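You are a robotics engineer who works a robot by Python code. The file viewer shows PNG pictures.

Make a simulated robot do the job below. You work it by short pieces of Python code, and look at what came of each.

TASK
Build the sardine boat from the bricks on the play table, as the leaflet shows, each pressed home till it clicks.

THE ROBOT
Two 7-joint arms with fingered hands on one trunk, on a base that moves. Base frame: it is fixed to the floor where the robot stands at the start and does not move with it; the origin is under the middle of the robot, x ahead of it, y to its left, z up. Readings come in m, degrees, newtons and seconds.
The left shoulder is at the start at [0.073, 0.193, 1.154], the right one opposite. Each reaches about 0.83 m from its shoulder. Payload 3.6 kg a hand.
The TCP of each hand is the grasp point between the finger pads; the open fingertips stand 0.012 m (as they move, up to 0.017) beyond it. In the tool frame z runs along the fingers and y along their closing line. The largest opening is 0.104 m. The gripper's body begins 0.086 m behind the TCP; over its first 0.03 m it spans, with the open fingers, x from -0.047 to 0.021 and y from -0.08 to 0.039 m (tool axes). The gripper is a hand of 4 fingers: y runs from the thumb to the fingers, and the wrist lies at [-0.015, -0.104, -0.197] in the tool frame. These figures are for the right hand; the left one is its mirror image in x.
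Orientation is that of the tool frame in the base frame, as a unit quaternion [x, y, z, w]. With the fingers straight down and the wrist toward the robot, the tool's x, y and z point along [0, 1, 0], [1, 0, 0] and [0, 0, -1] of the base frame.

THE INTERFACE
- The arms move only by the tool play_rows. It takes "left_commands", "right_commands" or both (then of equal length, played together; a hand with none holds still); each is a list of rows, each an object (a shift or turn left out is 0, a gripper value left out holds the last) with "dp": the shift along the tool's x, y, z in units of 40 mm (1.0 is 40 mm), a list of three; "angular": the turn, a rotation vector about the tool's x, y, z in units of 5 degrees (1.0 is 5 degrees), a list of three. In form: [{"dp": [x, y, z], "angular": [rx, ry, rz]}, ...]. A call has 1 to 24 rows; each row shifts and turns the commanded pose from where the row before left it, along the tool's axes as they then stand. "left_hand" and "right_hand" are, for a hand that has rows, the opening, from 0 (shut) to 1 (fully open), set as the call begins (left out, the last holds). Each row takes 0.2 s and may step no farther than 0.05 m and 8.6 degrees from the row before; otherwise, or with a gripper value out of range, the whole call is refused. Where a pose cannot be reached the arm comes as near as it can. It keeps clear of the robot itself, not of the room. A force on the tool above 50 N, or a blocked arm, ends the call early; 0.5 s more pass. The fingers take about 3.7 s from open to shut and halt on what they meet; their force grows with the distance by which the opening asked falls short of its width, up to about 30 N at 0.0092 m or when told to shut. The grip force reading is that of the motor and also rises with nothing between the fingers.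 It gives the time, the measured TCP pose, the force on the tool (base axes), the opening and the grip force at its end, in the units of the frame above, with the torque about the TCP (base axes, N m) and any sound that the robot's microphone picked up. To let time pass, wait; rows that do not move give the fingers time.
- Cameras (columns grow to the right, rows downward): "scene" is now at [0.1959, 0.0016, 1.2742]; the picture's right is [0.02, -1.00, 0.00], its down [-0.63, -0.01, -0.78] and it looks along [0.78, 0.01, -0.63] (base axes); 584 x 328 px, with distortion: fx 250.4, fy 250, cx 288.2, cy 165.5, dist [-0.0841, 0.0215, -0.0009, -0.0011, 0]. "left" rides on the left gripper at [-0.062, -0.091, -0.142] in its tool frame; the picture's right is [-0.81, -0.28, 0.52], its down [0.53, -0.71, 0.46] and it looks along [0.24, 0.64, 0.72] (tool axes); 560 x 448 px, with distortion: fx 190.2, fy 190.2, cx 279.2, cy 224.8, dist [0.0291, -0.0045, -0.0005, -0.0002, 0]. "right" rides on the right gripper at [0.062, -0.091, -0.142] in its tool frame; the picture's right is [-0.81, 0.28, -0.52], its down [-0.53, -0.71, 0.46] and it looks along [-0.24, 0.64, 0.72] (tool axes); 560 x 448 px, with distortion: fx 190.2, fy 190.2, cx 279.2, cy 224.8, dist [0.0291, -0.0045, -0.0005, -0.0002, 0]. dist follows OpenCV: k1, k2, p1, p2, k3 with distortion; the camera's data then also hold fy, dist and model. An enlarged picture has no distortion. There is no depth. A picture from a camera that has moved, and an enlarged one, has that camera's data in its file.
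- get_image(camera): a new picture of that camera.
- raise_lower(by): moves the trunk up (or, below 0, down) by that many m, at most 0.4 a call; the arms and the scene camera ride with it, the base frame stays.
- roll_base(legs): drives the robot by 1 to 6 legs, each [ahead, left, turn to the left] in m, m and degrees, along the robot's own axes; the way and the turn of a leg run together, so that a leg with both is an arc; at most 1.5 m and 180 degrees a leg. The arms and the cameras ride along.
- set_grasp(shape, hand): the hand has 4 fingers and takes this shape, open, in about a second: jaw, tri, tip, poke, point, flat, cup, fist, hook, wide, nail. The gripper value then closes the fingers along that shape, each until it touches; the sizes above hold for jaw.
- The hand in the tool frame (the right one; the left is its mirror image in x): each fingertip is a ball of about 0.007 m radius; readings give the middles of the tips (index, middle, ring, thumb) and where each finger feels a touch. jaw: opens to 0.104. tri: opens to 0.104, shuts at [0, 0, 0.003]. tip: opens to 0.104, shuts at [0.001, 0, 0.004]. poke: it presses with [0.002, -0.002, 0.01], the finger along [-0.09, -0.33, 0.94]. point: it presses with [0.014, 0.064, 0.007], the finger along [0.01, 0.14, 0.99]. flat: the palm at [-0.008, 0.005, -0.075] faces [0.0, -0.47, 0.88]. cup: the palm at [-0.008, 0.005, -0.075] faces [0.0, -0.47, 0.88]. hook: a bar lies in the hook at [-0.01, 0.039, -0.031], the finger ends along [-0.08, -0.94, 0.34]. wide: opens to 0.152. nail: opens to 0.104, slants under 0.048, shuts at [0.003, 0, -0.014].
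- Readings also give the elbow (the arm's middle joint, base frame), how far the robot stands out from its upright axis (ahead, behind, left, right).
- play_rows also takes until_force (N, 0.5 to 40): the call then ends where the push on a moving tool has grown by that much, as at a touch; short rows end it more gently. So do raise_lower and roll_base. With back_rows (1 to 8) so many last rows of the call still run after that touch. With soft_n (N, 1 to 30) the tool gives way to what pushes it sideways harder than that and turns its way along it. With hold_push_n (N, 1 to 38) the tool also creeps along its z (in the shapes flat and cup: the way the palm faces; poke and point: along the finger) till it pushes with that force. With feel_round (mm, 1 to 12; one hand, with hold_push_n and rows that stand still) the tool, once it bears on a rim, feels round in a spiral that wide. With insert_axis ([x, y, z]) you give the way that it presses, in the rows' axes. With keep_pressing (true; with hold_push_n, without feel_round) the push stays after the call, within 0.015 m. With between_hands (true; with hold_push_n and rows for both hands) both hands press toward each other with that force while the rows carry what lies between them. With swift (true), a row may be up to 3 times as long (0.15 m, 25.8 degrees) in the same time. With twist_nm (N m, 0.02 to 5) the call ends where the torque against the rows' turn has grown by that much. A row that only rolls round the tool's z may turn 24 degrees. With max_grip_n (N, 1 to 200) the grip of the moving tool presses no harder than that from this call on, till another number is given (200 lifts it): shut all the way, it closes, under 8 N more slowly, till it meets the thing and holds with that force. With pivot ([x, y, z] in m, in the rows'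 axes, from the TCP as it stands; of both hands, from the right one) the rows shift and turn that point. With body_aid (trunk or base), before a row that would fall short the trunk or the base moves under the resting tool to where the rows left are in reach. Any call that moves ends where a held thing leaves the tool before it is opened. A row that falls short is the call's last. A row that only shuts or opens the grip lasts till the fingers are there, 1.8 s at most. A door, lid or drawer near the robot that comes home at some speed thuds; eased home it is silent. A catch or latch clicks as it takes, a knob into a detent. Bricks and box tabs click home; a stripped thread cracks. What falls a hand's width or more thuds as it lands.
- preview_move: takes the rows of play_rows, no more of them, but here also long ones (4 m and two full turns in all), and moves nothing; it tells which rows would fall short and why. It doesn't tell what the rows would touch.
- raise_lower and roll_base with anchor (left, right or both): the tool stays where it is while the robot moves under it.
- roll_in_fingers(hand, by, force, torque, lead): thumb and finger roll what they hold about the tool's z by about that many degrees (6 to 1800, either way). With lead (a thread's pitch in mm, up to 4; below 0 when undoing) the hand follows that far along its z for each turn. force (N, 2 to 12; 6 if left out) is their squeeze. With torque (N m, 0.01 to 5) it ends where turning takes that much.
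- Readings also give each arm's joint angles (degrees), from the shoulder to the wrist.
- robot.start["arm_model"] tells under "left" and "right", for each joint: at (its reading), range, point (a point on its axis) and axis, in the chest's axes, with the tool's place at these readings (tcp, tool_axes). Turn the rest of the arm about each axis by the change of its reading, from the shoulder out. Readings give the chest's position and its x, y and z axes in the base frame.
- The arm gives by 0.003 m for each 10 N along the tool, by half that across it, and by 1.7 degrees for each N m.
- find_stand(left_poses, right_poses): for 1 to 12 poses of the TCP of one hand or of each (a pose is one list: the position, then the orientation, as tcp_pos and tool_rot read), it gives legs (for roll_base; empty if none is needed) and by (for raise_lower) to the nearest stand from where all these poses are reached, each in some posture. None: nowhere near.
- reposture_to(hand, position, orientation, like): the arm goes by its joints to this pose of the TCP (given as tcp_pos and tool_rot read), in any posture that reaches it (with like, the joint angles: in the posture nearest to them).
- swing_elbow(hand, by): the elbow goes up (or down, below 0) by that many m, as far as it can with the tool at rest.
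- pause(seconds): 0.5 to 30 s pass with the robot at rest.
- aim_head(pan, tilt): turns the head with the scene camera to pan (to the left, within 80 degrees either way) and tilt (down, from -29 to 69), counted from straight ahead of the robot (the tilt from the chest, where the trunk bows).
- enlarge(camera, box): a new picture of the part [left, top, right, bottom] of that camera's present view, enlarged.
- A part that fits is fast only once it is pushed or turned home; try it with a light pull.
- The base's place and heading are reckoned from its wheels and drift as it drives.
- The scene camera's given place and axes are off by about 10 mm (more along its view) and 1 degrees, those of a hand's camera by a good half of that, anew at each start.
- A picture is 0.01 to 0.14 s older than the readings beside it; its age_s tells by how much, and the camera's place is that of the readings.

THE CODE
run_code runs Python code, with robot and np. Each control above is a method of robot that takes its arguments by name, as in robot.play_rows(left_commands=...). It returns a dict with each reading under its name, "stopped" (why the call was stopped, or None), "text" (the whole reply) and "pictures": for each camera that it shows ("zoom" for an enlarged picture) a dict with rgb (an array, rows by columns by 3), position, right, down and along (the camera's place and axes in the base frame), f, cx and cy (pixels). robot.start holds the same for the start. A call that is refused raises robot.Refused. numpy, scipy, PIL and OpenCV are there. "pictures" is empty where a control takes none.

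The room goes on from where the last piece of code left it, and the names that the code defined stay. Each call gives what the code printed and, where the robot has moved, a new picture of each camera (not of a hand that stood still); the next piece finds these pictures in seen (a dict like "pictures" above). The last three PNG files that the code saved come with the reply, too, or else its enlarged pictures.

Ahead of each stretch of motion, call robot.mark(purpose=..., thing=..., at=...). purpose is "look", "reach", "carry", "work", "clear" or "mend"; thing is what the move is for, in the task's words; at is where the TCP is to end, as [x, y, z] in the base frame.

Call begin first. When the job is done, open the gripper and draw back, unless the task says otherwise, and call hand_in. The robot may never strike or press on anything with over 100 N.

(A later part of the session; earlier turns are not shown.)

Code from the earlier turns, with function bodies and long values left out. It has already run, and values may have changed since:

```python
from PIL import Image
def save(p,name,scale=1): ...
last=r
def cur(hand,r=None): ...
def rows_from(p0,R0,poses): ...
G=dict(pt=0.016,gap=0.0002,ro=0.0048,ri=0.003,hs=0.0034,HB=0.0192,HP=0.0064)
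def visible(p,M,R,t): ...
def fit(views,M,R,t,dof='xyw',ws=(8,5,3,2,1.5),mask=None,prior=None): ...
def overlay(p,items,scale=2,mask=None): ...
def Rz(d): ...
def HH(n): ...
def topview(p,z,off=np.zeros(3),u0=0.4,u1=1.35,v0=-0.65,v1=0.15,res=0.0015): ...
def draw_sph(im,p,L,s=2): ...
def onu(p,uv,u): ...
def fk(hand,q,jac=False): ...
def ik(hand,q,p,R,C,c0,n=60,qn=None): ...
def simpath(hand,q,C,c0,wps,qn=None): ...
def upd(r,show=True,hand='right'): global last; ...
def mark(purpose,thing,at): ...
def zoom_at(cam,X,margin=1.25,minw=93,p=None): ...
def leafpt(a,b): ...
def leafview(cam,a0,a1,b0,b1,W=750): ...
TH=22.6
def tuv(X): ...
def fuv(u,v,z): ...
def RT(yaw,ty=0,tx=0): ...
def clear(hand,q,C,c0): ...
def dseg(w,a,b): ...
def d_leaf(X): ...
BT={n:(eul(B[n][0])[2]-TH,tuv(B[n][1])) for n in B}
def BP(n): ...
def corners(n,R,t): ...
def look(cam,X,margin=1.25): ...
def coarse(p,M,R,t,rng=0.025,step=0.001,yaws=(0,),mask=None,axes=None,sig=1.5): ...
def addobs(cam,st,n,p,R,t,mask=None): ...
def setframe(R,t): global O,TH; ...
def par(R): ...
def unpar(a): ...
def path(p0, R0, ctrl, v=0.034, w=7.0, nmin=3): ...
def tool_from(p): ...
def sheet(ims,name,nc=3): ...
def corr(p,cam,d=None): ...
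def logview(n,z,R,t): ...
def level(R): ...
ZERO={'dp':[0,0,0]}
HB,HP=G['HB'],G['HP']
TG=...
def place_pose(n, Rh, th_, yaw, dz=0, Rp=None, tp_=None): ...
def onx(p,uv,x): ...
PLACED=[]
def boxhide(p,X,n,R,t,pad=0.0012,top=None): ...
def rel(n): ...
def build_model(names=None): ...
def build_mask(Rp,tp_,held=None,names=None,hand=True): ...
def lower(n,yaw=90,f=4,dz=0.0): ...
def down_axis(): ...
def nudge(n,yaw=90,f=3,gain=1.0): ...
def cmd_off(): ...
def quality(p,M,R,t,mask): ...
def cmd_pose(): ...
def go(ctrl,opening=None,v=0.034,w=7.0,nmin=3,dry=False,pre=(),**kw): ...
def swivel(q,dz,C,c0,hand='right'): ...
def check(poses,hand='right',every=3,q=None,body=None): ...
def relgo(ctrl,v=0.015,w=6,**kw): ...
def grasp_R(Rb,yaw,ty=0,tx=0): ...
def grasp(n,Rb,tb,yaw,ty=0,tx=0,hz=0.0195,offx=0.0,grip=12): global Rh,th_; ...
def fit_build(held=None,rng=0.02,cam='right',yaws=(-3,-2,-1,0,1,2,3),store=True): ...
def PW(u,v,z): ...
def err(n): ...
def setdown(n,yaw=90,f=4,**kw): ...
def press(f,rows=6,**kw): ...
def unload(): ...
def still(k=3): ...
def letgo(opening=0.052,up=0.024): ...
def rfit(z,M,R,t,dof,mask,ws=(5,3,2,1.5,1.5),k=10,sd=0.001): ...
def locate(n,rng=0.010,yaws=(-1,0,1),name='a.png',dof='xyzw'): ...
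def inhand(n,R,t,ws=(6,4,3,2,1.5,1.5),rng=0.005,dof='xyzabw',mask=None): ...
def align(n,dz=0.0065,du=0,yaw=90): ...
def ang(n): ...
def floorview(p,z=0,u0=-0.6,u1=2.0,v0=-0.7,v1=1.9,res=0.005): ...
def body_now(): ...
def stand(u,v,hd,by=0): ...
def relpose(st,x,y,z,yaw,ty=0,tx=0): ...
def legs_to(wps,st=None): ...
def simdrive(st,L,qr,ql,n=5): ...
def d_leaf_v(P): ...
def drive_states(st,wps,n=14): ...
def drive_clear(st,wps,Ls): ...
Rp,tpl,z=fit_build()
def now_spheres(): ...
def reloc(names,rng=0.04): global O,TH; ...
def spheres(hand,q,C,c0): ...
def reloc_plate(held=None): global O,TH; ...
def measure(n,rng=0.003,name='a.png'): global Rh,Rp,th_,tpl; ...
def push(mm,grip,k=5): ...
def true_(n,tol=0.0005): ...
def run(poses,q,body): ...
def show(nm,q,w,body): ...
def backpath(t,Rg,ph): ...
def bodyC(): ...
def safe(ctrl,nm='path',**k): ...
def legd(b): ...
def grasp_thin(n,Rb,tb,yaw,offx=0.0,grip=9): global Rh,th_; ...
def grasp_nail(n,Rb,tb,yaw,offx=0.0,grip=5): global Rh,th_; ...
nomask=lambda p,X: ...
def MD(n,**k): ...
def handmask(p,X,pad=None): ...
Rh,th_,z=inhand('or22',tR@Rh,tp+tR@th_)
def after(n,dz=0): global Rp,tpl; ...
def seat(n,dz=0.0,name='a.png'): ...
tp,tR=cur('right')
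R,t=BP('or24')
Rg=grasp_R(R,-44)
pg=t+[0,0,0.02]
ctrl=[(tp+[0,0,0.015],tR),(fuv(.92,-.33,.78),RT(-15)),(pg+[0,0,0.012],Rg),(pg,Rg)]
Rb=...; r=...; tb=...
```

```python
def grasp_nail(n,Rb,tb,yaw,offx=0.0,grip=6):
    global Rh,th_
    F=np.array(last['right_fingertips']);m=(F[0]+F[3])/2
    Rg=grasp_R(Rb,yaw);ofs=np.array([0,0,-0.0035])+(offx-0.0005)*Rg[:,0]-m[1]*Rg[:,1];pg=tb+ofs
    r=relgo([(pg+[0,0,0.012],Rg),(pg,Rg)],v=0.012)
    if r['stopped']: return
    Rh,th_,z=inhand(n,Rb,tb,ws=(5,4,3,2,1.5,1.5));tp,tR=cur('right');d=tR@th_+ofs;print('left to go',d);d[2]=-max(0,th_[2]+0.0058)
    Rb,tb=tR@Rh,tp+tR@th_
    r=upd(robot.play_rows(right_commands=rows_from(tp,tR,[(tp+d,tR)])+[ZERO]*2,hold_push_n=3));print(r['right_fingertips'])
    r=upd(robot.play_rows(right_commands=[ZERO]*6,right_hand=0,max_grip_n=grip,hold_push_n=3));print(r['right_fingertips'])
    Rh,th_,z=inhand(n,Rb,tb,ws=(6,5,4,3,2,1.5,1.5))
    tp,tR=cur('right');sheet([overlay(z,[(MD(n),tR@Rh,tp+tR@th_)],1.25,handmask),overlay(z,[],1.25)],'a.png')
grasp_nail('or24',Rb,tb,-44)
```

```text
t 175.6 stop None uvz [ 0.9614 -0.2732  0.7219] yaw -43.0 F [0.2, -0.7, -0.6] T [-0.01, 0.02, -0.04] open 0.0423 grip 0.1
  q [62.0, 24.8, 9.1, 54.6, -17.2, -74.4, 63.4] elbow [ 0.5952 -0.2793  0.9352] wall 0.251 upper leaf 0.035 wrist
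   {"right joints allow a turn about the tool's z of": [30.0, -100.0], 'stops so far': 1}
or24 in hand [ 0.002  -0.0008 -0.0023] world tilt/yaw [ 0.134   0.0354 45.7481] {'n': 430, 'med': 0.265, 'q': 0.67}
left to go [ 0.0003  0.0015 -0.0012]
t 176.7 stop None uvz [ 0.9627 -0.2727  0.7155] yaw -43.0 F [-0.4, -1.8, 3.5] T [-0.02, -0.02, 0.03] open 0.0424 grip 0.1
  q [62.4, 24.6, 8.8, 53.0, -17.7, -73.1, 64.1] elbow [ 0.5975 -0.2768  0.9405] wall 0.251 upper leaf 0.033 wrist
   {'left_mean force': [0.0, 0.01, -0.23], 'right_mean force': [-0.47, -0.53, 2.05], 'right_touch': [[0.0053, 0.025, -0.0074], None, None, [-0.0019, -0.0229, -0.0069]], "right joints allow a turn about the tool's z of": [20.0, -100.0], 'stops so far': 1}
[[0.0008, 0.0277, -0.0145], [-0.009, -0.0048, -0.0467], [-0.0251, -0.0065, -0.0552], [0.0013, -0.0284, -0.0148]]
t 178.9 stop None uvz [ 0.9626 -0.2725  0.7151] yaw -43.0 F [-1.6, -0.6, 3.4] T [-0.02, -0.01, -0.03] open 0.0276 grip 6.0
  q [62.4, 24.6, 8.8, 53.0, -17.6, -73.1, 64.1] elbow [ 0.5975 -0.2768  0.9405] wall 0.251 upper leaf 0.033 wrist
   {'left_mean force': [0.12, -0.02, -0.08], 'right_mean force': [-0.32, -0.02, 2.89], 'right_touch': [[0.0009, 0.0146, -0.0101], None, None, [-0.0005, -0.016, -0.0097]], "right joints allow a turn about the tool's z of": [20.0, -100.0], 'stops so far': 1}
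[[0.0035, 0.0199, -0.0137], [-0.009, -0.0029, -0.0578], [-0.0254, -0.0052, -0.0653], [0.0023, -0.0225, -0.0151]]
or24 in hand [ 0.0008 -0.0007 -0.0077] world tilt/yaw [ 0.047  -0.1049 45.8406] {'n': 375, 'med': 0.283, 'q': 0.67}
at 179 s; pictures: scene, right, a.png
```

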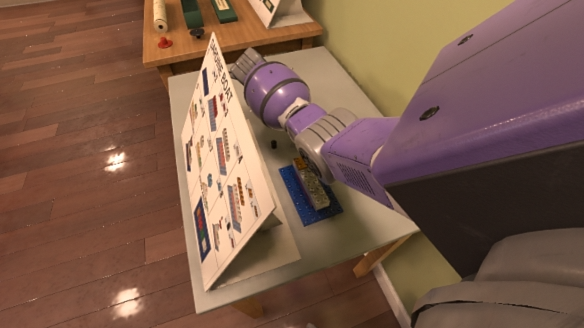

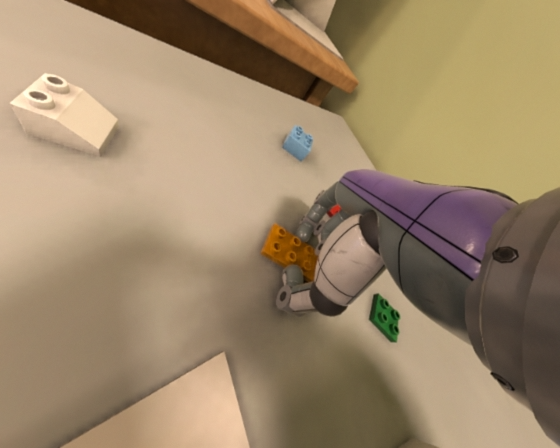

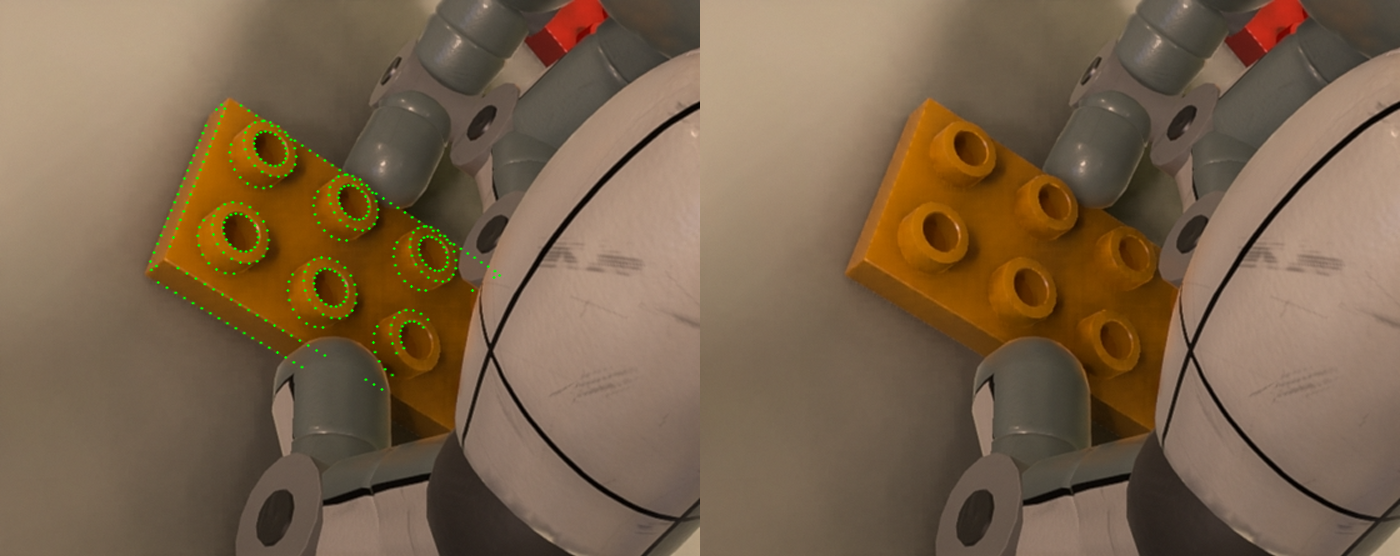

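```python
HELD=[(th_+[s*0.016,0,0],0.022) for s in (-1,1)]
pc,Rcm=cmd_pose()
mark('carry','orange 2x4 plate',place_pose('or24',Rh,th_,90)[0])
up=(fuv(0.865,-0.315,0.785),RT(12));pre=[(pc+[0,0,0.008*k],Rcm) for k in (1,2,3)]
ctrl=[(fuv(0.945,-0.31,0.76),RT(-28)),up]
if safe([pre[-1]]+ctrl):
    r=go(ctrl,pre=pre,v=0.026)
    tp,tR=cur('right');Rh,th_,z=inhand('or24',tR@Rh,tp+tR@th_,ws=(10,8,6,4,3,2,1.5,1.5));Image.fromarray(overlay(z,[(MD('or24'),tR@Rh,tp+tR@th_)],1,handmask)).save('b.png')
    ph,Rt=place_pose('or24',Rh,th_,90,0.015);ph=ph+BP('plate')[0]@[-0.003,0,0];print(par(Rt))
    if not r['stopped'] and np.abs(par(Rt)[1:]).max()<10:
        r=upd(robot.swing_elbow(hand='right',by=-0.025))
        ctrl=[(fuv(.78,-.295,.805),RT(50)),(ph+Rz(TH)@[.01,0,.025],Rt),(ph,Rt)]
        if safe(ctrl):
            r=go(ctrl,v=0.028);measure('or24')
```

```text
path     wall 0.103 leaf 0.034 err -0.0000 minq2 25 pitch-left 38 elbow-left 46 [ 24.  39.  25.  98.  33. -70.  10.] [ 0.497 -0.437  0.92 ]
t 181.9 stop None uvz [ 0.8662 -0.3158  0.7839] yaw 13.8 F [0.0, 0.1, 0.4] T [-0.01, -0.02, 0.01] open 0.0268 grip 6.2
  q [23.3, 38.8, 25.7, 98.4, 33.3, -70.1, 9.4] elbow [ 0.4956 -0.4352  0.9185] wall 0.103 elbow leaf 0.107 cam
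   {'right_touch': [[-0.0004, 0.0154, -0.0098], None, None, [-0.0003, -0.0159, -0.0102]], "right joints allow a turn about the tool's z of": [160.0, -110.0], 'stops so far': 1}
or24 in hand [ 0.0007 -0.0007 -0.0071] world tilt/yaw [ -0.0501   3.9897 102.2893] {'n': 378, 'med': 0.267, 'q': 0.71}
[116.5691  -0.0326   4.0411  -0.0012]
t 182.7 stop None uvz [ 0.8665 -0.3161  0.7836] yaw 13.7 F [-0.2, -0.1, -0.3] T [0.03, -0.01, 0.0] open 0.0268 grip 6.0
  q [28.0, 31.7, 30.6, 98.2, 28.9, -74.5, 1.6] elbow [ 0.4938 -0.4043  0.9014] wall 0.136 elbow leaf 0.107 cam
   {'right_touch': [[-0.0004, 0.0151, -0.0099], None, None, [0.0002, -0.0155, -0.01]], 'stops so far': 1}
  path     wall 0.055 leaf 0.061 err -0.0000 minq2 32 pitch-left 26 elbow-left 28 [  1.  36.  34. 116.  80. -89. -60.] [ 0.412 -0.484  0.929]
t 185.9 stop None uvz [ 0.6426 -0.2693  0.777 ] yaw 93.8 F [0.0, 0.3, -0.2] T [-0.01, 0.01, 0.0] open 0.0261 grip 6.2
  q [1.3, 34.9, 34.0, 116.2, 79.3, -89.3, -60.3] elbow [ 0.4113 -0.4817  0.9274] wall 0.058 elbow leaf 0.059 tips
   {'right_touch': [[-0.0006, 0.0151, -0.0089], None, None, [-0.001, -0.0174, -0.0083]], "right joints allow a turn about the tool's z of": [90.0, -160.0], 'stops so far': 1}
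plate moved [ 0.0003 -0.0002 -0.0006] [-0.1032  0.0778 -0.3306] {'n': 1955, 'med': 0.251} q 0.68 (next best 0.51)
or24 in hand [ 0.0003 -0.0013 -0.0061] world tilt/yaw [  -3.4992    4.0223 -176.6698] {'n': 379, 'med': 0.263, 'q': 0.7}
>> brick minus its place (mm) [-3.6375  0.3361 15.1616] deg [-3.601   4.1021  1.1458]
at 186 s; pictures: scene, right, b.png, a.png
```

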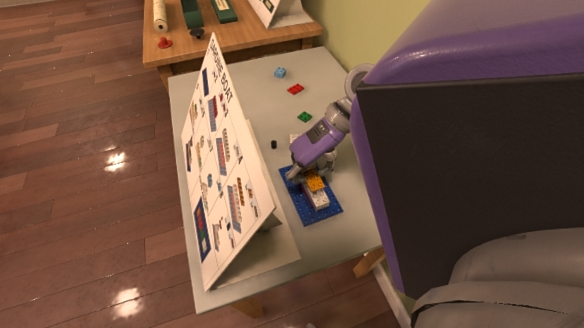

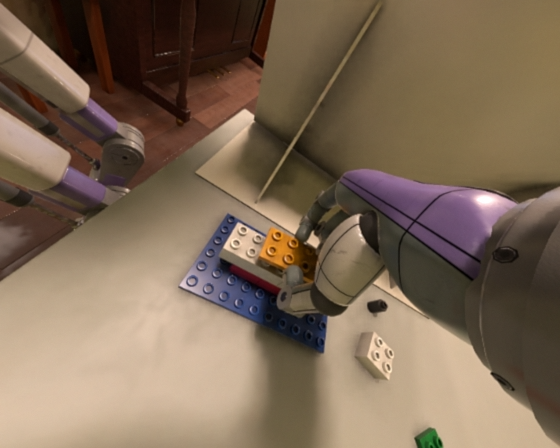

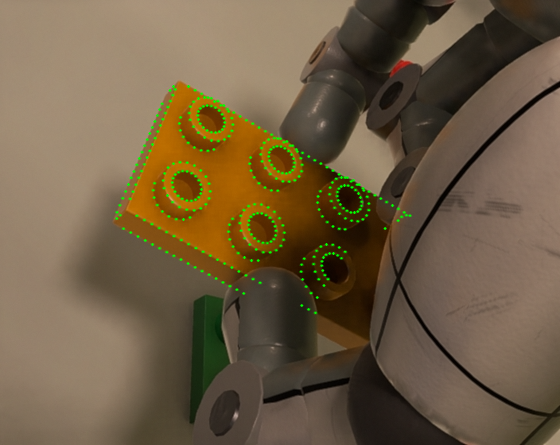

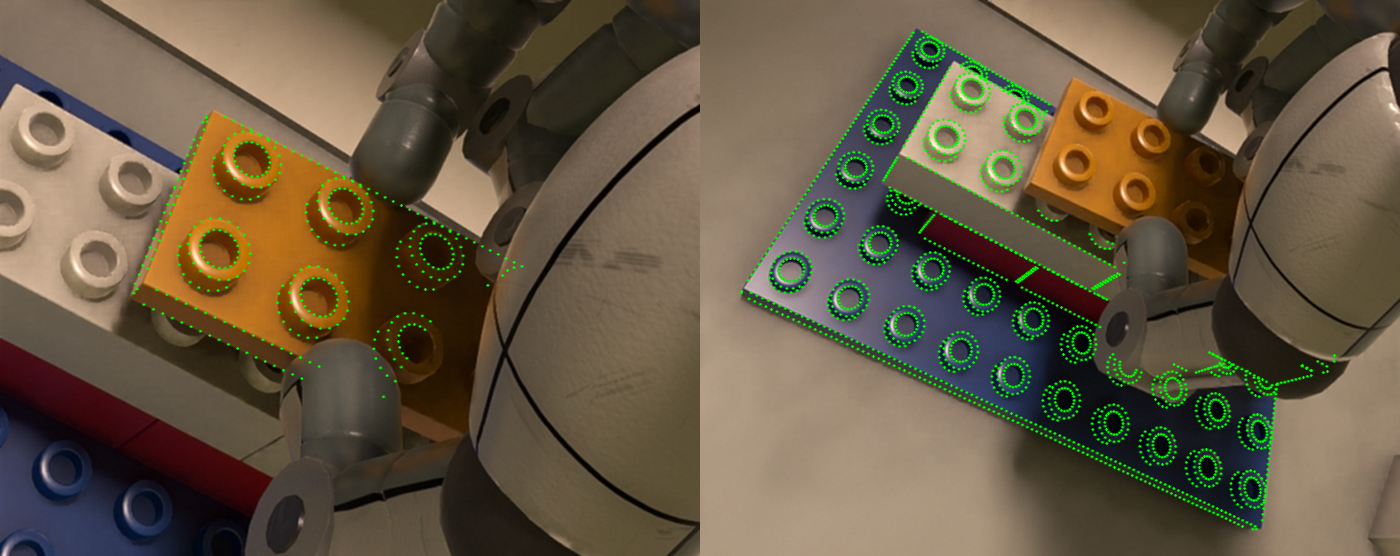

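```python
align('or24',dz=0.008,du=-0.0007)
mark('work','orange 2x4 plate',place_pose('or24',Rh,th_,90,0,Rp,tpl)[0])
BIAS=np.array([-0.0001,-0.0002,0])
r=setdown('or24',f=4);measure('or24')
if true_('or24') and err('or24')[2]<0.0046:
    r=push(20,28);after('or24')
```

```text
t 187.0 stop None uvz [ 0.6461 -0.2713  0.7702] yaw 92.7 F [-0.1, -1.1, 0.5] T [0.0, -0.01, -0.02] open 0.0261 grip 5.9
  q [3.9, 37.6, 30.2, 113.4, 77.6, -90.7, -55.8] elbow [ 0.4258 -0.4794  0.9289] wall 0.059 elbow leaf 0.061 tips
   {'right_touch': [[-0.001, 0.0153, -0.0087], None, None, [-0.0004, -0.0171, -0.0086]], "right joints allow a turn about the tool's z of": [190.0, -160.0], 'stops so far': 1}
plate moved [ 0.0004 -0.0005  0.0011] [-0.2351  0.2353 -0.0825] {'n': 1797, 'med': 0.253} q 0.68 (next best 0.50)
or24 in hand [ 0.0003 -0.0013 -0.0062] world tilt/yaw [  -0.0187    0.1073 -177.77  ] {'n': 380, 'med': 0.261, 'q': 0.71}
>> brick minus its place (mm) [-0.2879 -0.9708  7.043 ] deg [-0.2533  0.3431  0.134 ]
t 188.1 stop None uvz [ 0.6451 -0.2693  0.7654] yaw 92.8 F [1.2, -0.9, 5.2] T [0.02, -0.04, -0.01] open 0.0269 grip 6.4
  q [4.2, 37.7, 29.3, 113.0, 77.0, -90.4, -55.6] elbow [ 0.4271 -0.481   0.9309] wall 0.060 elbow leaf 0.060 tips
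   {'left_mean force': [0.01, -0.11, -0.17], 'right_mean force': [0.47, -0.45, 0.98], 'right_touch': [[-0.0011, 0.0153, -0.0088], None, None, [-0.0016, -0.017, -0.008]], "right joints allow a turn about the tool's z of": [190.0, -160.0], 'stops so far': 1}
plate moved [-0.0011  0.0016 -0.0009] [0.0041 0.0096 0.1479] {'n': 1752, 'med': 0.253} q 0.67 (next best 0.50)
or24 in hand [ 0.0004 -0.0014 -0.0064] world tilt/yaw [   0.2314   -0.0303 -177.8143] {'n': 381, 'med': 0.256, 'q': 0.71}
>> brick minus its place (mm) [-0.0503 -0.3409  3.9266] deg [ 0.2355 -0.0207 -0.0568]
t 189.4 stop None uvz [ 0.6466 -0.2706  0.7581] yaw 92.8 F [-0.4, -3.7, 32.8] T [-0.12, -0.18, -0.03] open 0.0289 grip 27.8
  q [4.3, 37.3, 28.4, 111.9, 76.1, -89.1, -57.0] elbow [ 0.4283 -0.4766  0.9278] wall 0.061 elbow leaf 0.059 tips
   {'right_touch': [[0.0018, 0.0137, -0.014], None, None, [-0.0005, -0.0163, -0.0103]], "right joints allow a turn about the tool's z of": [100.0, -160.0], 'heard': 'click, pop', 'stops so far': 1}
[[0.0029, 0.018, -0.0173], [-0.009, -0.0029, -0.0578], [-0.0245, -0.0041, -0.0651], [0.0028, -0.0233, -0.0159]]
plate moved [ 0.0009 -0.0011  0.0009] [-0.0687 -0.1059 -0.0139] {'n': 1691, 'med': 0.253} q 0.67 (next best 0.49)
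>> or24 on grid: height (mm) 0.29 slope up toward +u,+v (deg) [-0.17  0.98] {'n': 371, 'med': 0.253} q 0.67
at 189 s; pictures: scene, right, a.png
```

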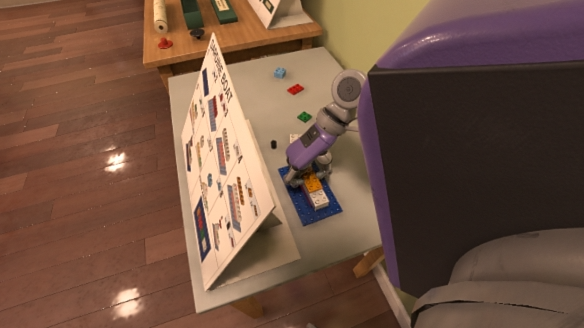

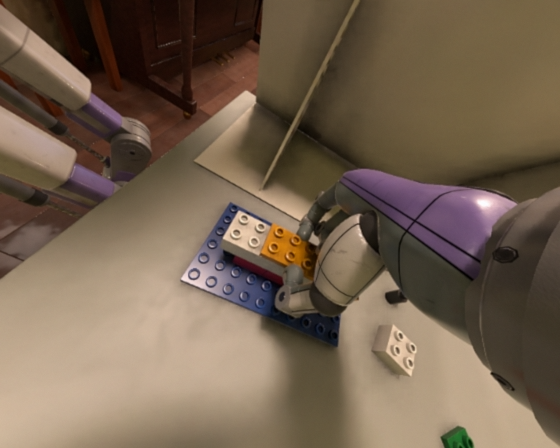

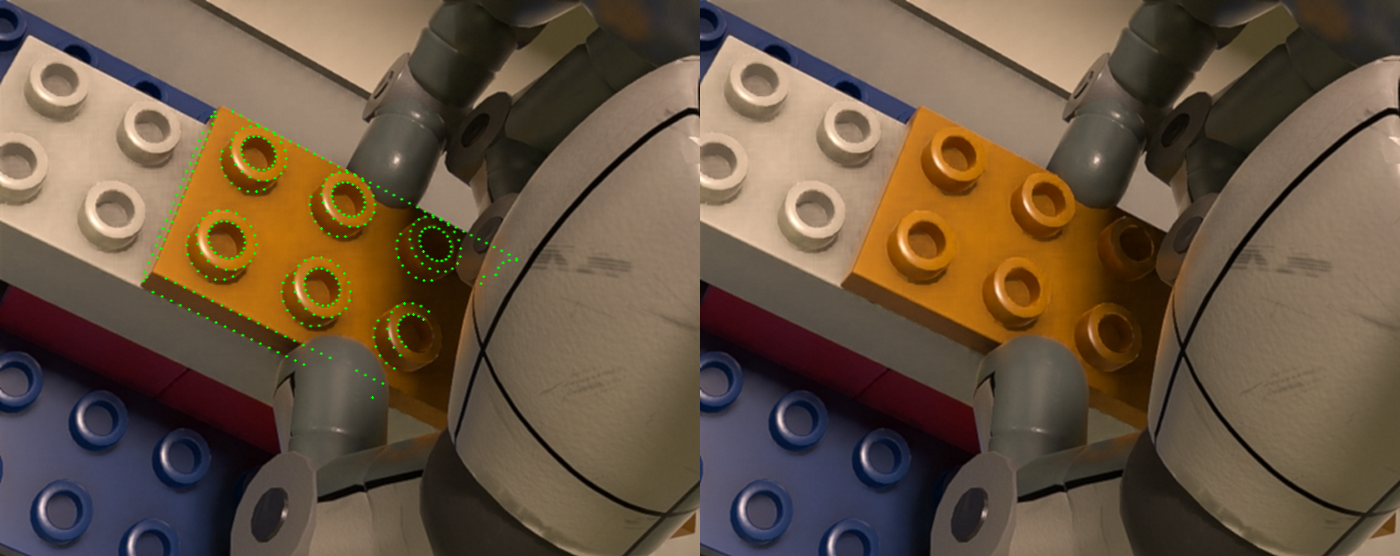

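```python
PLACED.append('or24');HELD=[]
r=unload();r=letgo(opening=0.04,up=0.016)
Rp,tpl,z=fit_build()
for n in ('w24','w24b','or22','or24'):
    try: seat(n)
    except Exception as e: print(n,'hidden')
zs=look('scene',build_model()[::20,:3]@Rp.T+tpl,0.9)
sheet([overlay(z,[],1.5),overlay(zs,[],1.5)],'b.png')
```

```text
t 190.1 stop None uvz [ 0.646  -0.2691  0.7601] yaw 92.7 F [1.5, 0.2, 3.5] T [-0.24, -0.1, 0.0] open 0.0252 grip 28.1
  q [3.7, 37.4, 28.8, 113.0, 76.0, -89.2, -56.4] elbow [ 0.4265 -0.483   0.9304] wall 0.059 elbow leaf 0.059 tips
   {'right_touch': [[0.0029, 0.0145, -0.0146], None, None, [-0.0004, -0.0162, -0.0085]], "right joints allow a turn about the tool's z of": [110.0, -160.0], 'stops so far': 1}
t 193.0 stop None uvz [ 0.6438 -0.2699  0.7741] yaw 92.7 F [-0.1, 0.7, 0.7] T [0.02, -0.01, 0.01] open 0.0401 grip 0.0
  q [3.4, 38.2, 30.5, 114.7, 77.8, -90.6, -54.7] elbow [ 0.4292 -0.4837  0.9369] wall 0.056 elbow leaf 0.062 tips
   {"right joints allow a turn about the tool's z of": [190.0, -160.0], 'stops so far': 1}
plate moved [-0.0014 -0.0002 -0.0013] [-0.1347  0.1639 -0.1607] {'n': 2290, 'med': 0.254} q 0.67 (next best 0.49)
>> w24 on grid: height (mm) -0.11 slope up toward +u,+v (deg) [-0.11  0.06] {'n': 322, 'med': 0.259} q 0.71
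>> w24b on grid: height (mm) 6.82 slope up toward +u,+v (deg) [2.52 2.63] {'n': 102, 'med': 0.411} q 0.30
or22 hidden
>> or24 on grid: height (mm) 0.42 slope up toward +u,+v (deg) [-0.04  1.21] {'n': 395, 'med': 0.262} q 0.67
at 193 s; pictures: scene, right, a.png, b.png
```

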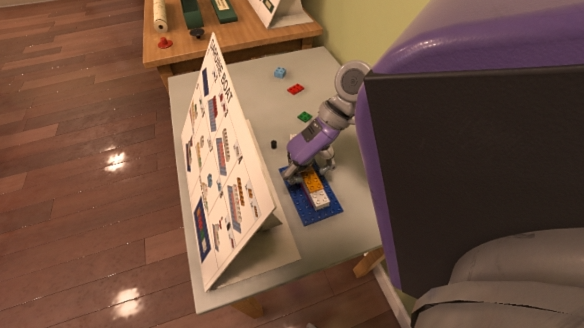

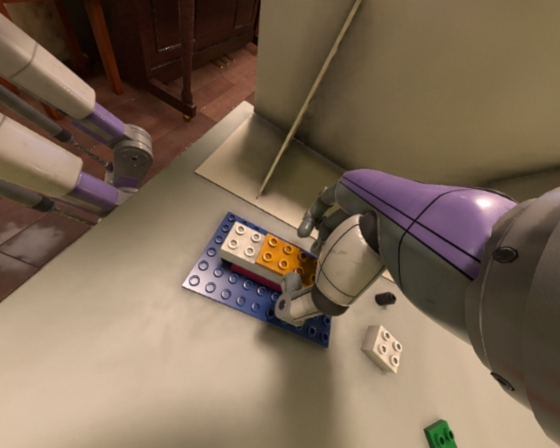

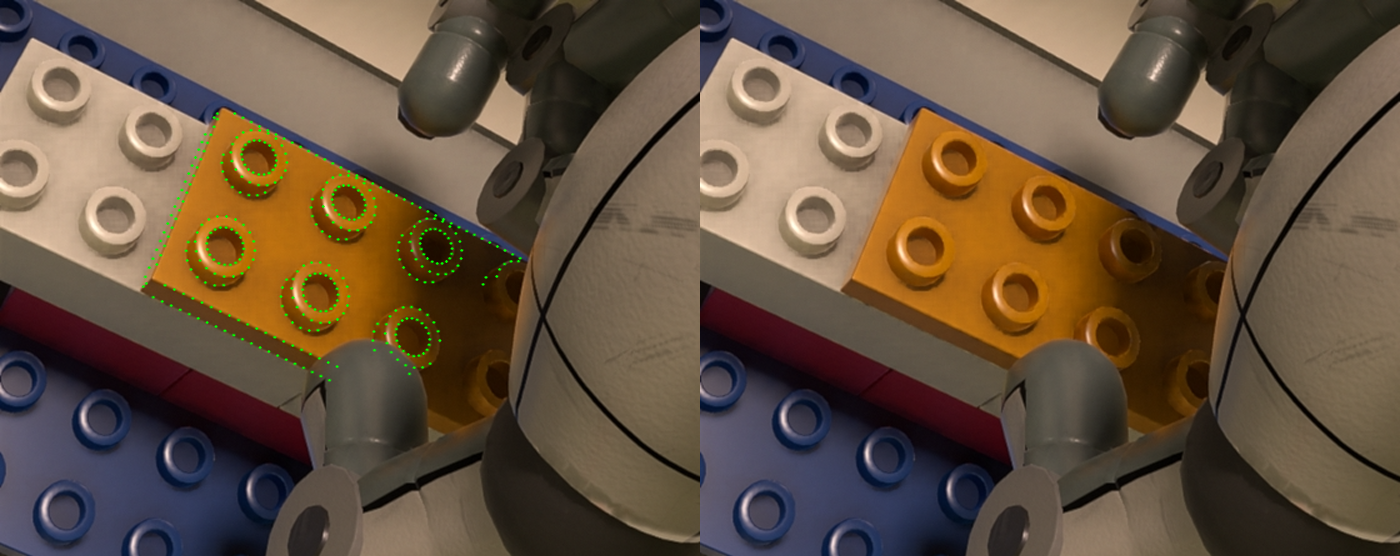

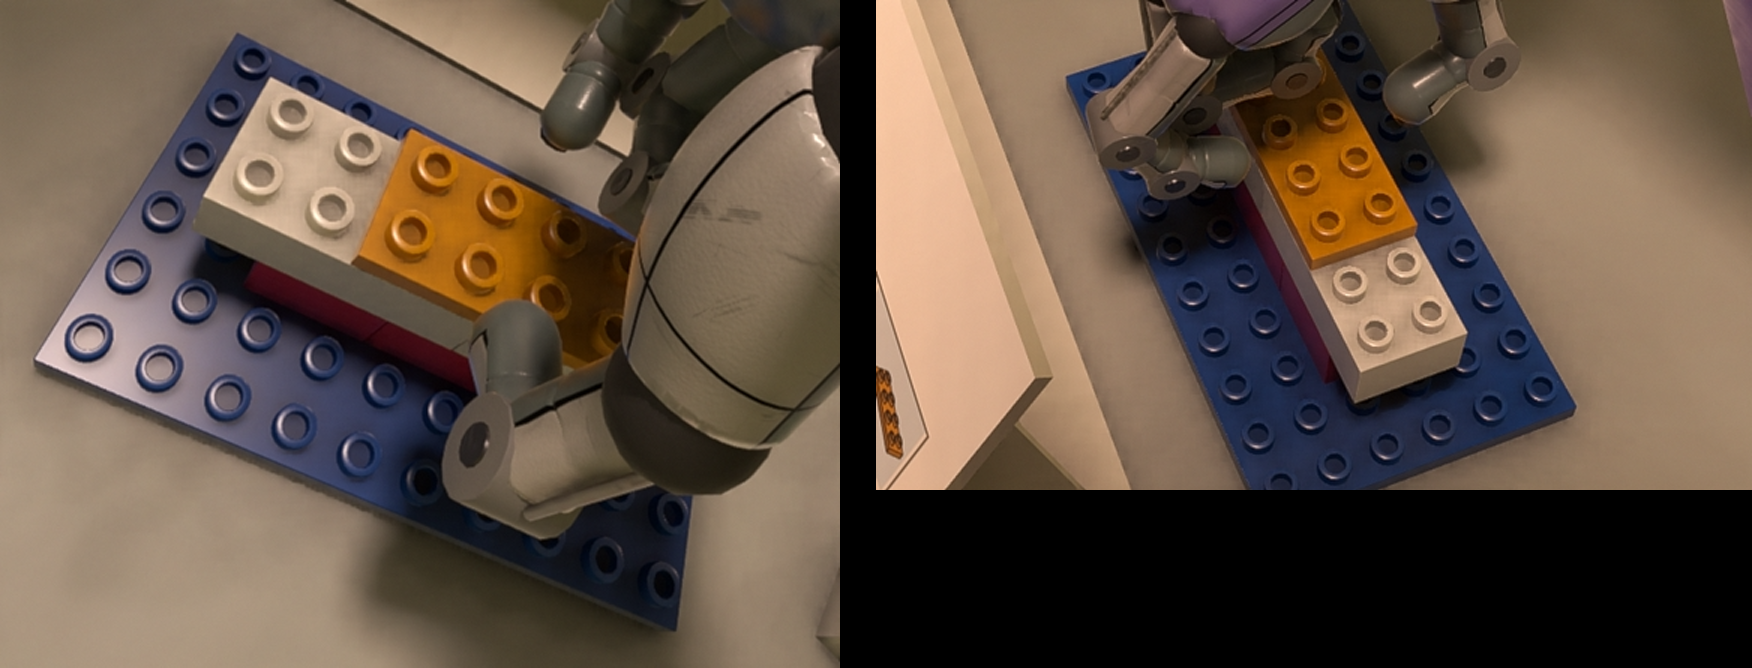

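```python
Rq=RT(BT['plate'][0]+90,0,3);p1=tpl+Rp@np.array([0.001,0.003,2*HP+2*HB+G['hs']-0.0075+0.006])
mark('work','orange 2x4 plate',p1-[0,0,0.006])
tp,tR=cur('right');poses=path(tp,tR,[(p1,Rq)],0.01,5)
r=upd(robot.play_rows(right_commands=rows_from(tp,tR,poses)+[ZERO]*3,right_hand=0,max_grip_n=12));print(r['right_fingertips'])
r=press(35,10);after('or24')
```

```text
t 194.7 stop None uvz [ 0.6464 -0.2684  0.7771] yaw 93.9 F [0.2, 0.2, -0.1] T [-0.01, 0.02, 0.01] open 0.0037 grip 0.0
  q [0.0, 35.5, 33.2, 119.5, 74.9, -86.6, -59.5] elbow [ 0.4078 -0.4853  0.9336] wall 0.054 elbow leaf 0.063 tips
   {'left_mean force': [0.12, 0.19, 0.19], 'right_mean force': [-0.03, 0.13, 0.05], "right joints allow a turn about the tool's z of": [80.0, -170.0], 'stops so far': 1}
[[0.0044, 0.006, -0.013], [-0.0092, -0.004, -0.0483], [-0.0248, -0.0067, -0.0553], [0.0026, -0.0122, -0.0146]]
t 196.8 stop None uvz [ 0.6501 -0.2651  0.7688] yaw 93.7 F [1.5, 2.8, 34.8] T [-0.04, 0.35, -0.08] open 0.0024 grip 12.6
  q [0.5, 35.1, 31.8, 117.8, 74.5, -85.0, -61.0] elbow [ 0.4128 -0.484   0.9266] wall 0.056 elbow leaf 0.060 tips
   {'left_mean force': [-0.02, 0.29, 0.23], 'right_mean force': [0.48, 1.98, 23.76], 'right_touch': [[0.0068, 0.0023, -0.0111], None, None, None], "right joints allow a turn about the tool's z of": [70.0, -170.0], 'heard': 'click', 'stops so far': 1}
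[[0.006, 0.0019, -0.0176], [-0.0091, -0.0034, -0.0593], [-0.0243, -0.0036, -0.0662], [0.003, -0.0078, -0.0166]]
plate moved [ 0.0009 -0.      0.0006] [-0.1339  0.0736  0.1017] {'n': 2214, 'med': 0.254} q 0.70 (next best 0.53)
>> or24 on grid: height (mm) 0.03 slope up toward +u,+v (deg) [-0.31 -0.2 ] {'n': 306, 'med': 0.253} q 0.67
at 197 s; pictures: scene, right, a.png
```

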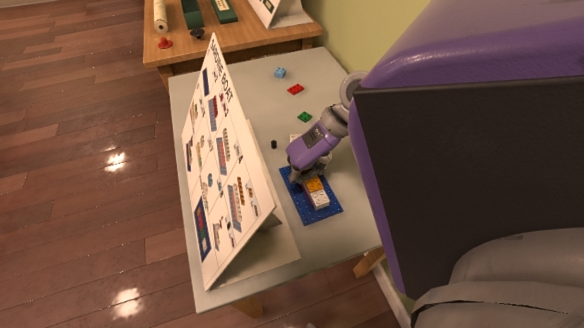

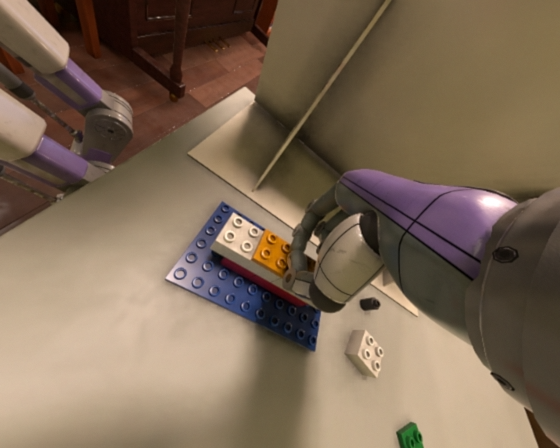

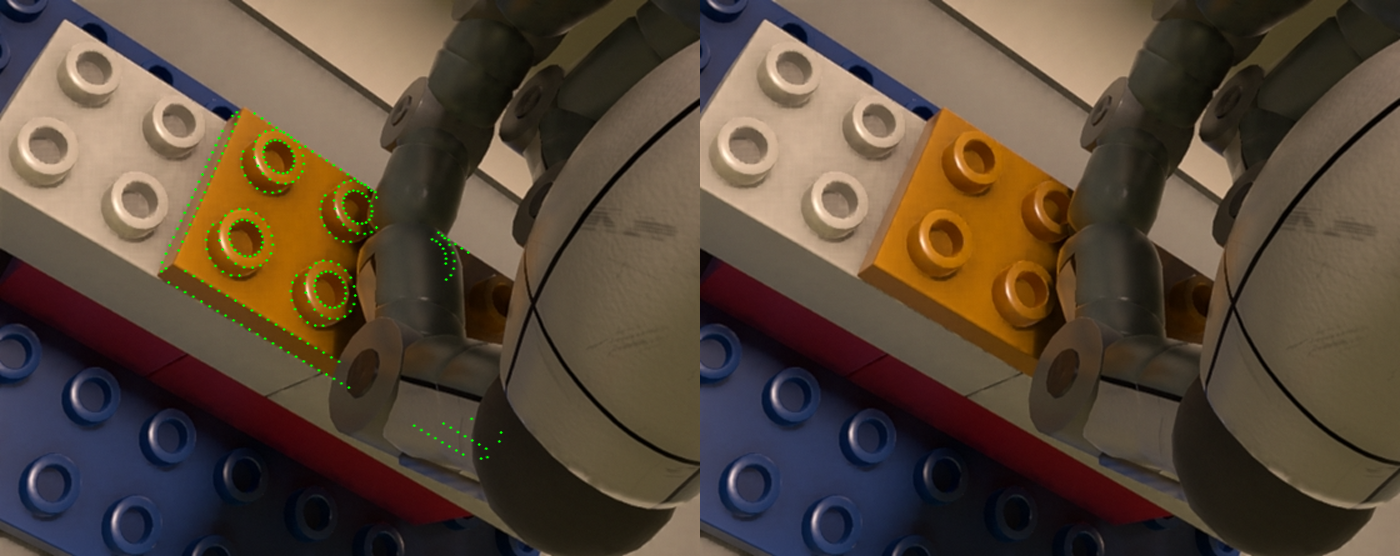

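```python
def liftoff(up=0.02):
    tp,tR=cur('right');pc,Rcm=cmd_pose();p=np.r_[0.5*(tp+pc)[:2],tp[2]+0.002]
    return upd(robot.play_rows(right_commands=rows_from(pc,Rcm,[((pc+p)/2,Rcm),(p,Rcm),(p+[0,0,up/2],Rcm),(p+[0,0,up],Rcm)])))
mark('clear','orange 2x4 plate',cur('right')[0]+[0,0,0.02])
r=liftoff()
tp,tR=cur('right');R,t=BP('green');Rg=grasp_R(R,29);pg=t+[0,0,0.02]
mark('reach','green 2x2 plate',t-[0,0,0.007])
ctrl=[(pg+[0,0,0.065],Rg),(pg,Rg)]
if safe(ctrl):
    r=go(ctrl,opening=0.042);Rb,tb=locate('green',name='b.png')
    Rp,tpl,z=fit_build(store=False)
    for n in ('w24b','or22','or24'): seat(n,name=None)
    save(z,'c.png',2)
    grasp_nail('green',Rb,tb,29)
```

```text
t 197.7 stop stopped in row 3 (right hand): the held thing left the tool; the commanded pose is now the measured one uvz [ 0.6491 -0.2664  0.7744] yaw 94.1 F [-0.8, -0.8, -0.4] T [-0.04, -0.03, 0.01] open 0.0 grip 9.7
  q [0.5, 36.0, 32.0, 118.8, 74.9, -86.0, -59.5] elbow [ 0.4131 -0.487   0.9319] wall 0.054 elbow leaf 0.060 tips
   {"right joints allow a turn about the tool's z of": [80.0, -170.0], 'stops so far': 1, 'stopped in row 3 (right hand)': 'the held thing left the tool; the commanded pose is now the measured one'}
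  path     wall 0.055 leaf 0.071 err -0.0000 minq2 36 pitch-left 30 elbow-left 26 [ 27.  38.  31.  81.  48. -65. -25.] [ 0.506 -0.426  0.92 ]
t 200.5 stop None uvz [ 0.8783 -0.3492  0.7454] yaw 30.3 F [-0.5, -0.4, 0.0] T [0.0, -0.04, 0.01] open 0.0436 grip 0.0
  q [26.9, 38.1, 30.4, 81.6, 48.3, -64.9, -24.2] elbow [ 0.5077 -0.4278  0.9207] wall 0.112 elbow leaf 0.141 tips
   {"right joints allow a turn about the tool's z of": [160.0, -60.0], 'stops so far': 1}
green [ 0.876  -0.3499  0.724 ] diff [-0.003  -0.0019  0.0003] yaw 118.95 {'n': 265, 'med': 0.241, 'q': 0.75}
Traceback (most recent call last):
  File "code87", line 12, in <module>
    Rp,tpl,z=fit_build(store=False)
             ~~~~~~~~~^^^^^^^^^^^^^
  File "code45", line 10, in fit_build
    c=[t+R@[a*.016,b*.016,0] for a in (-1,0,1) for b in (-1,0,1)];qs=[quality(z,M,R,k,build_mask(R,k,held,hand=hm)) for k in c];t=c[int(np.argmax(qs))]
                                                                      ~~~~~~~^^^^^^^^^^^^^^^^^^^^^^^^^^^^^^^^^^^^^^
  File "code37", line 5, in quality
    e=((proj(p,m[:,:3]@R.T+t)-q)*n).sum(1);return float((g*np.exp(-e**2/0.8)).sum()/max(1,v.sum()))
        ~~~~^^^^^^^^^^^^^^^^^
  File "code3", line 24, in proj
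    return uv.reshape(-1,2)
           ^^^^^^^^^^
AttributeError: 'NoneType' object has no attribute 'reshape'
at 201 s; pictures: scene, right, b.png
```

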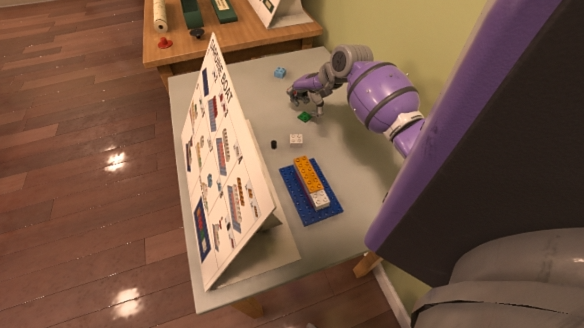

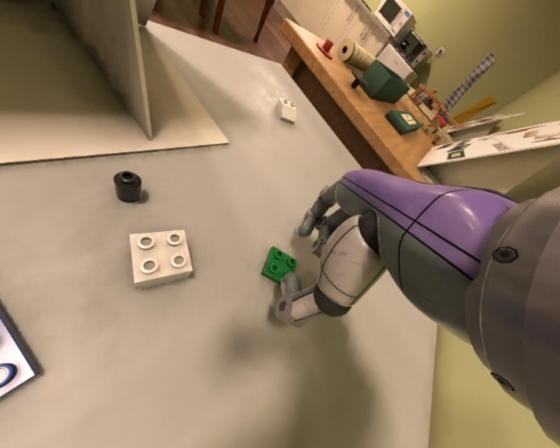

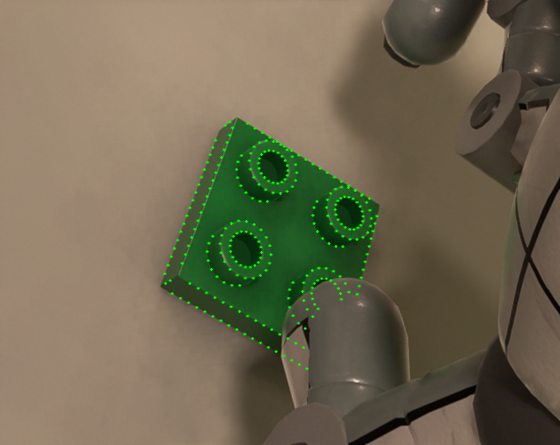

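```python
_q0=quality
def quality(p,M,R,t,mask):
    try: return _q0(p,M,R,t,mask)
    except AttributeError: return 0.0
def inspect(cam,names=None,name='c.png'):
    R,t,z=fit_build(cam=cam,store=False);hm=cam=='right'
    zz=look(cam,np.vstack([corners(n,R@rel(n)[0],t+R@rel(n)[1]) for n in PLACED]),1.15)
    for n in names or PLACED:
        R0,t0=rel(n);R0=R@R0;t0=t+R@t0;mk=build_mask(R,t,names=[k for k in PLACED if k!=n],hand=hm);M=MD(n);M=M[mk(zz,M[:,:3]@R0.T+t0)&visible(zz,M,R0,t0)]
        if len(M)<25: print(n,'hidden');continue
        R1,t1,i=fit([zz],M,R0,t0,'zab' if (M[:,12]==3).sum()>=60 else 'z',ws=(3,2,1.5,1.5))
        print(n,'height %.2f'%(1000*(t1-t0)[2]),'slope',-np.degrees((R.T@R1[:,2])[:2]).round(2),i,'q %.2f'%quality(zz,M,R1,t1,nomask))
    save(zz,name,2)
inspect('scene')
grasp_nail('green',Rb,tb,29)
```

```text
plate moved [-0.0005 -0.0009 -0.0033] [-0.2745 -0.2678  0.0288] {'n': 3506, 'med': 0.249} q 0.77 (next best 0.59)
r24 height 0.01 slope [ 0. -0.] {'n': 101, 'med': 0.236} q 0.84
r22 height 0.17 slope [ 0. -0.] {'n': 60, 'med': 0.249} q 0.83
w24 height -0.06 slope [0.04 0.05] {'n': 360, 'med': 0.247} q 0.84
w24b height 0.35 slope [ 0. -0.] {'n': 99, 'med': 0.311} q 0.72
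or22 height -0.11 slope [-0.44  0.07] {'n': 293, 'med': 0.26} q 0.76
or24 height -0.03 slope [ 0.07 -0.66] {'n': 574, 'med': 0.251} q 0.81
t 201.6 stop None uvz [ 0.8772 -0.3488  0.7192] yaw 30.9 F [-0.2, 0.1, -0.1] T [0.0, -0.01, 0.01] open 0.0436 grip 0.0
  q [27.0, 36.8, 29.4, 78.0, 48.9, -61.4, -27.4] elbow [ 0.5059 -0.4246  0.9166] wall 0.117 fore leaf 0.138 tips
   {"right joints allow a turn about the tool's z of": [150.0, -60.0], 'stops so far': 1}
green in hand [-0.     -0.0001 -0.0043] world tilt/yaw [  0.2594  -0.0517 118.8949] {'n': 277, 'med': 0.242, 'q': 0.75}
left to go [0.0007 0.     0.0008]
t 202.9 stop None uvz [ 0.8781 -0.3484  0.7159] yaw 30.7 F [0.9, 0.7, 3.1] T [0.08, -0.04, -0.03] open 0.043 grip 0.1
  q [27.4, 36.8, 29.2, 76.8, 49.3, -60.7, -28.2] elbow [ 0.5052 -0.4224  0.9165] wall 0.117 fore leaf 0.139 tips
   {'left_mean force': [-0.27, 0.18, 0.23], 'right_mean force': [-0.09, 0.34, 2.19], 'right_touch': [[0.0058, 0.0243, -0.0075], None, None, None], "right joints allow a turn about the tool's z of": [150.0, -60.0], 'stops so far': 1}
[[0.0011, 0.028, -0.014], [-0.0097, -0.0037, -0.0474], [-0.0253, -0.007, -0.055], [0.0023, -0.0293, -0.0149]]
t 205.3 stop None uvz [ 0.8776 -0.3496  0.7165] yaw 30.8 F [-0.1, -0.4, 3.2] T [0.02, 0.03, 0.02] open 0.0272 grip 5.9
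  q [27.5, 36.9, 29.1, 76.7, 49.4, -61.0, -28.1] elbow [ 0.5052 -0.4224  0.9165] wall 0.117 fore leaf 0.139 tips
   {'left_mean force': [0.26, 0.09, 0.1], 'right_mean force': [-0.3, -0.43, 3.07], 'right_touch': [[0.0006, 0.0147, -0.0098], None, None, [0.0, -0.0173, -0.0102]], "right joints allow a turn about the tool's z of": [150.0, -60.0], 'stops so far': 1}
[[0.0022, 0.02, -0.0141], [-0.0089, -0.003, -0.0579], [-0.0247, -0.0051, -0.0645], [0.0022, -0.0221, -0.0151]]
green in hand [ 0.0008 -0.0011 -0.0076] world tilt/yaw [ -0.0577  -0.056  118.2555] {'n': 247, 'med': 0.243, 'q': 0.74}
at 205 s; pictures: scene, right, c.png, a.png
```

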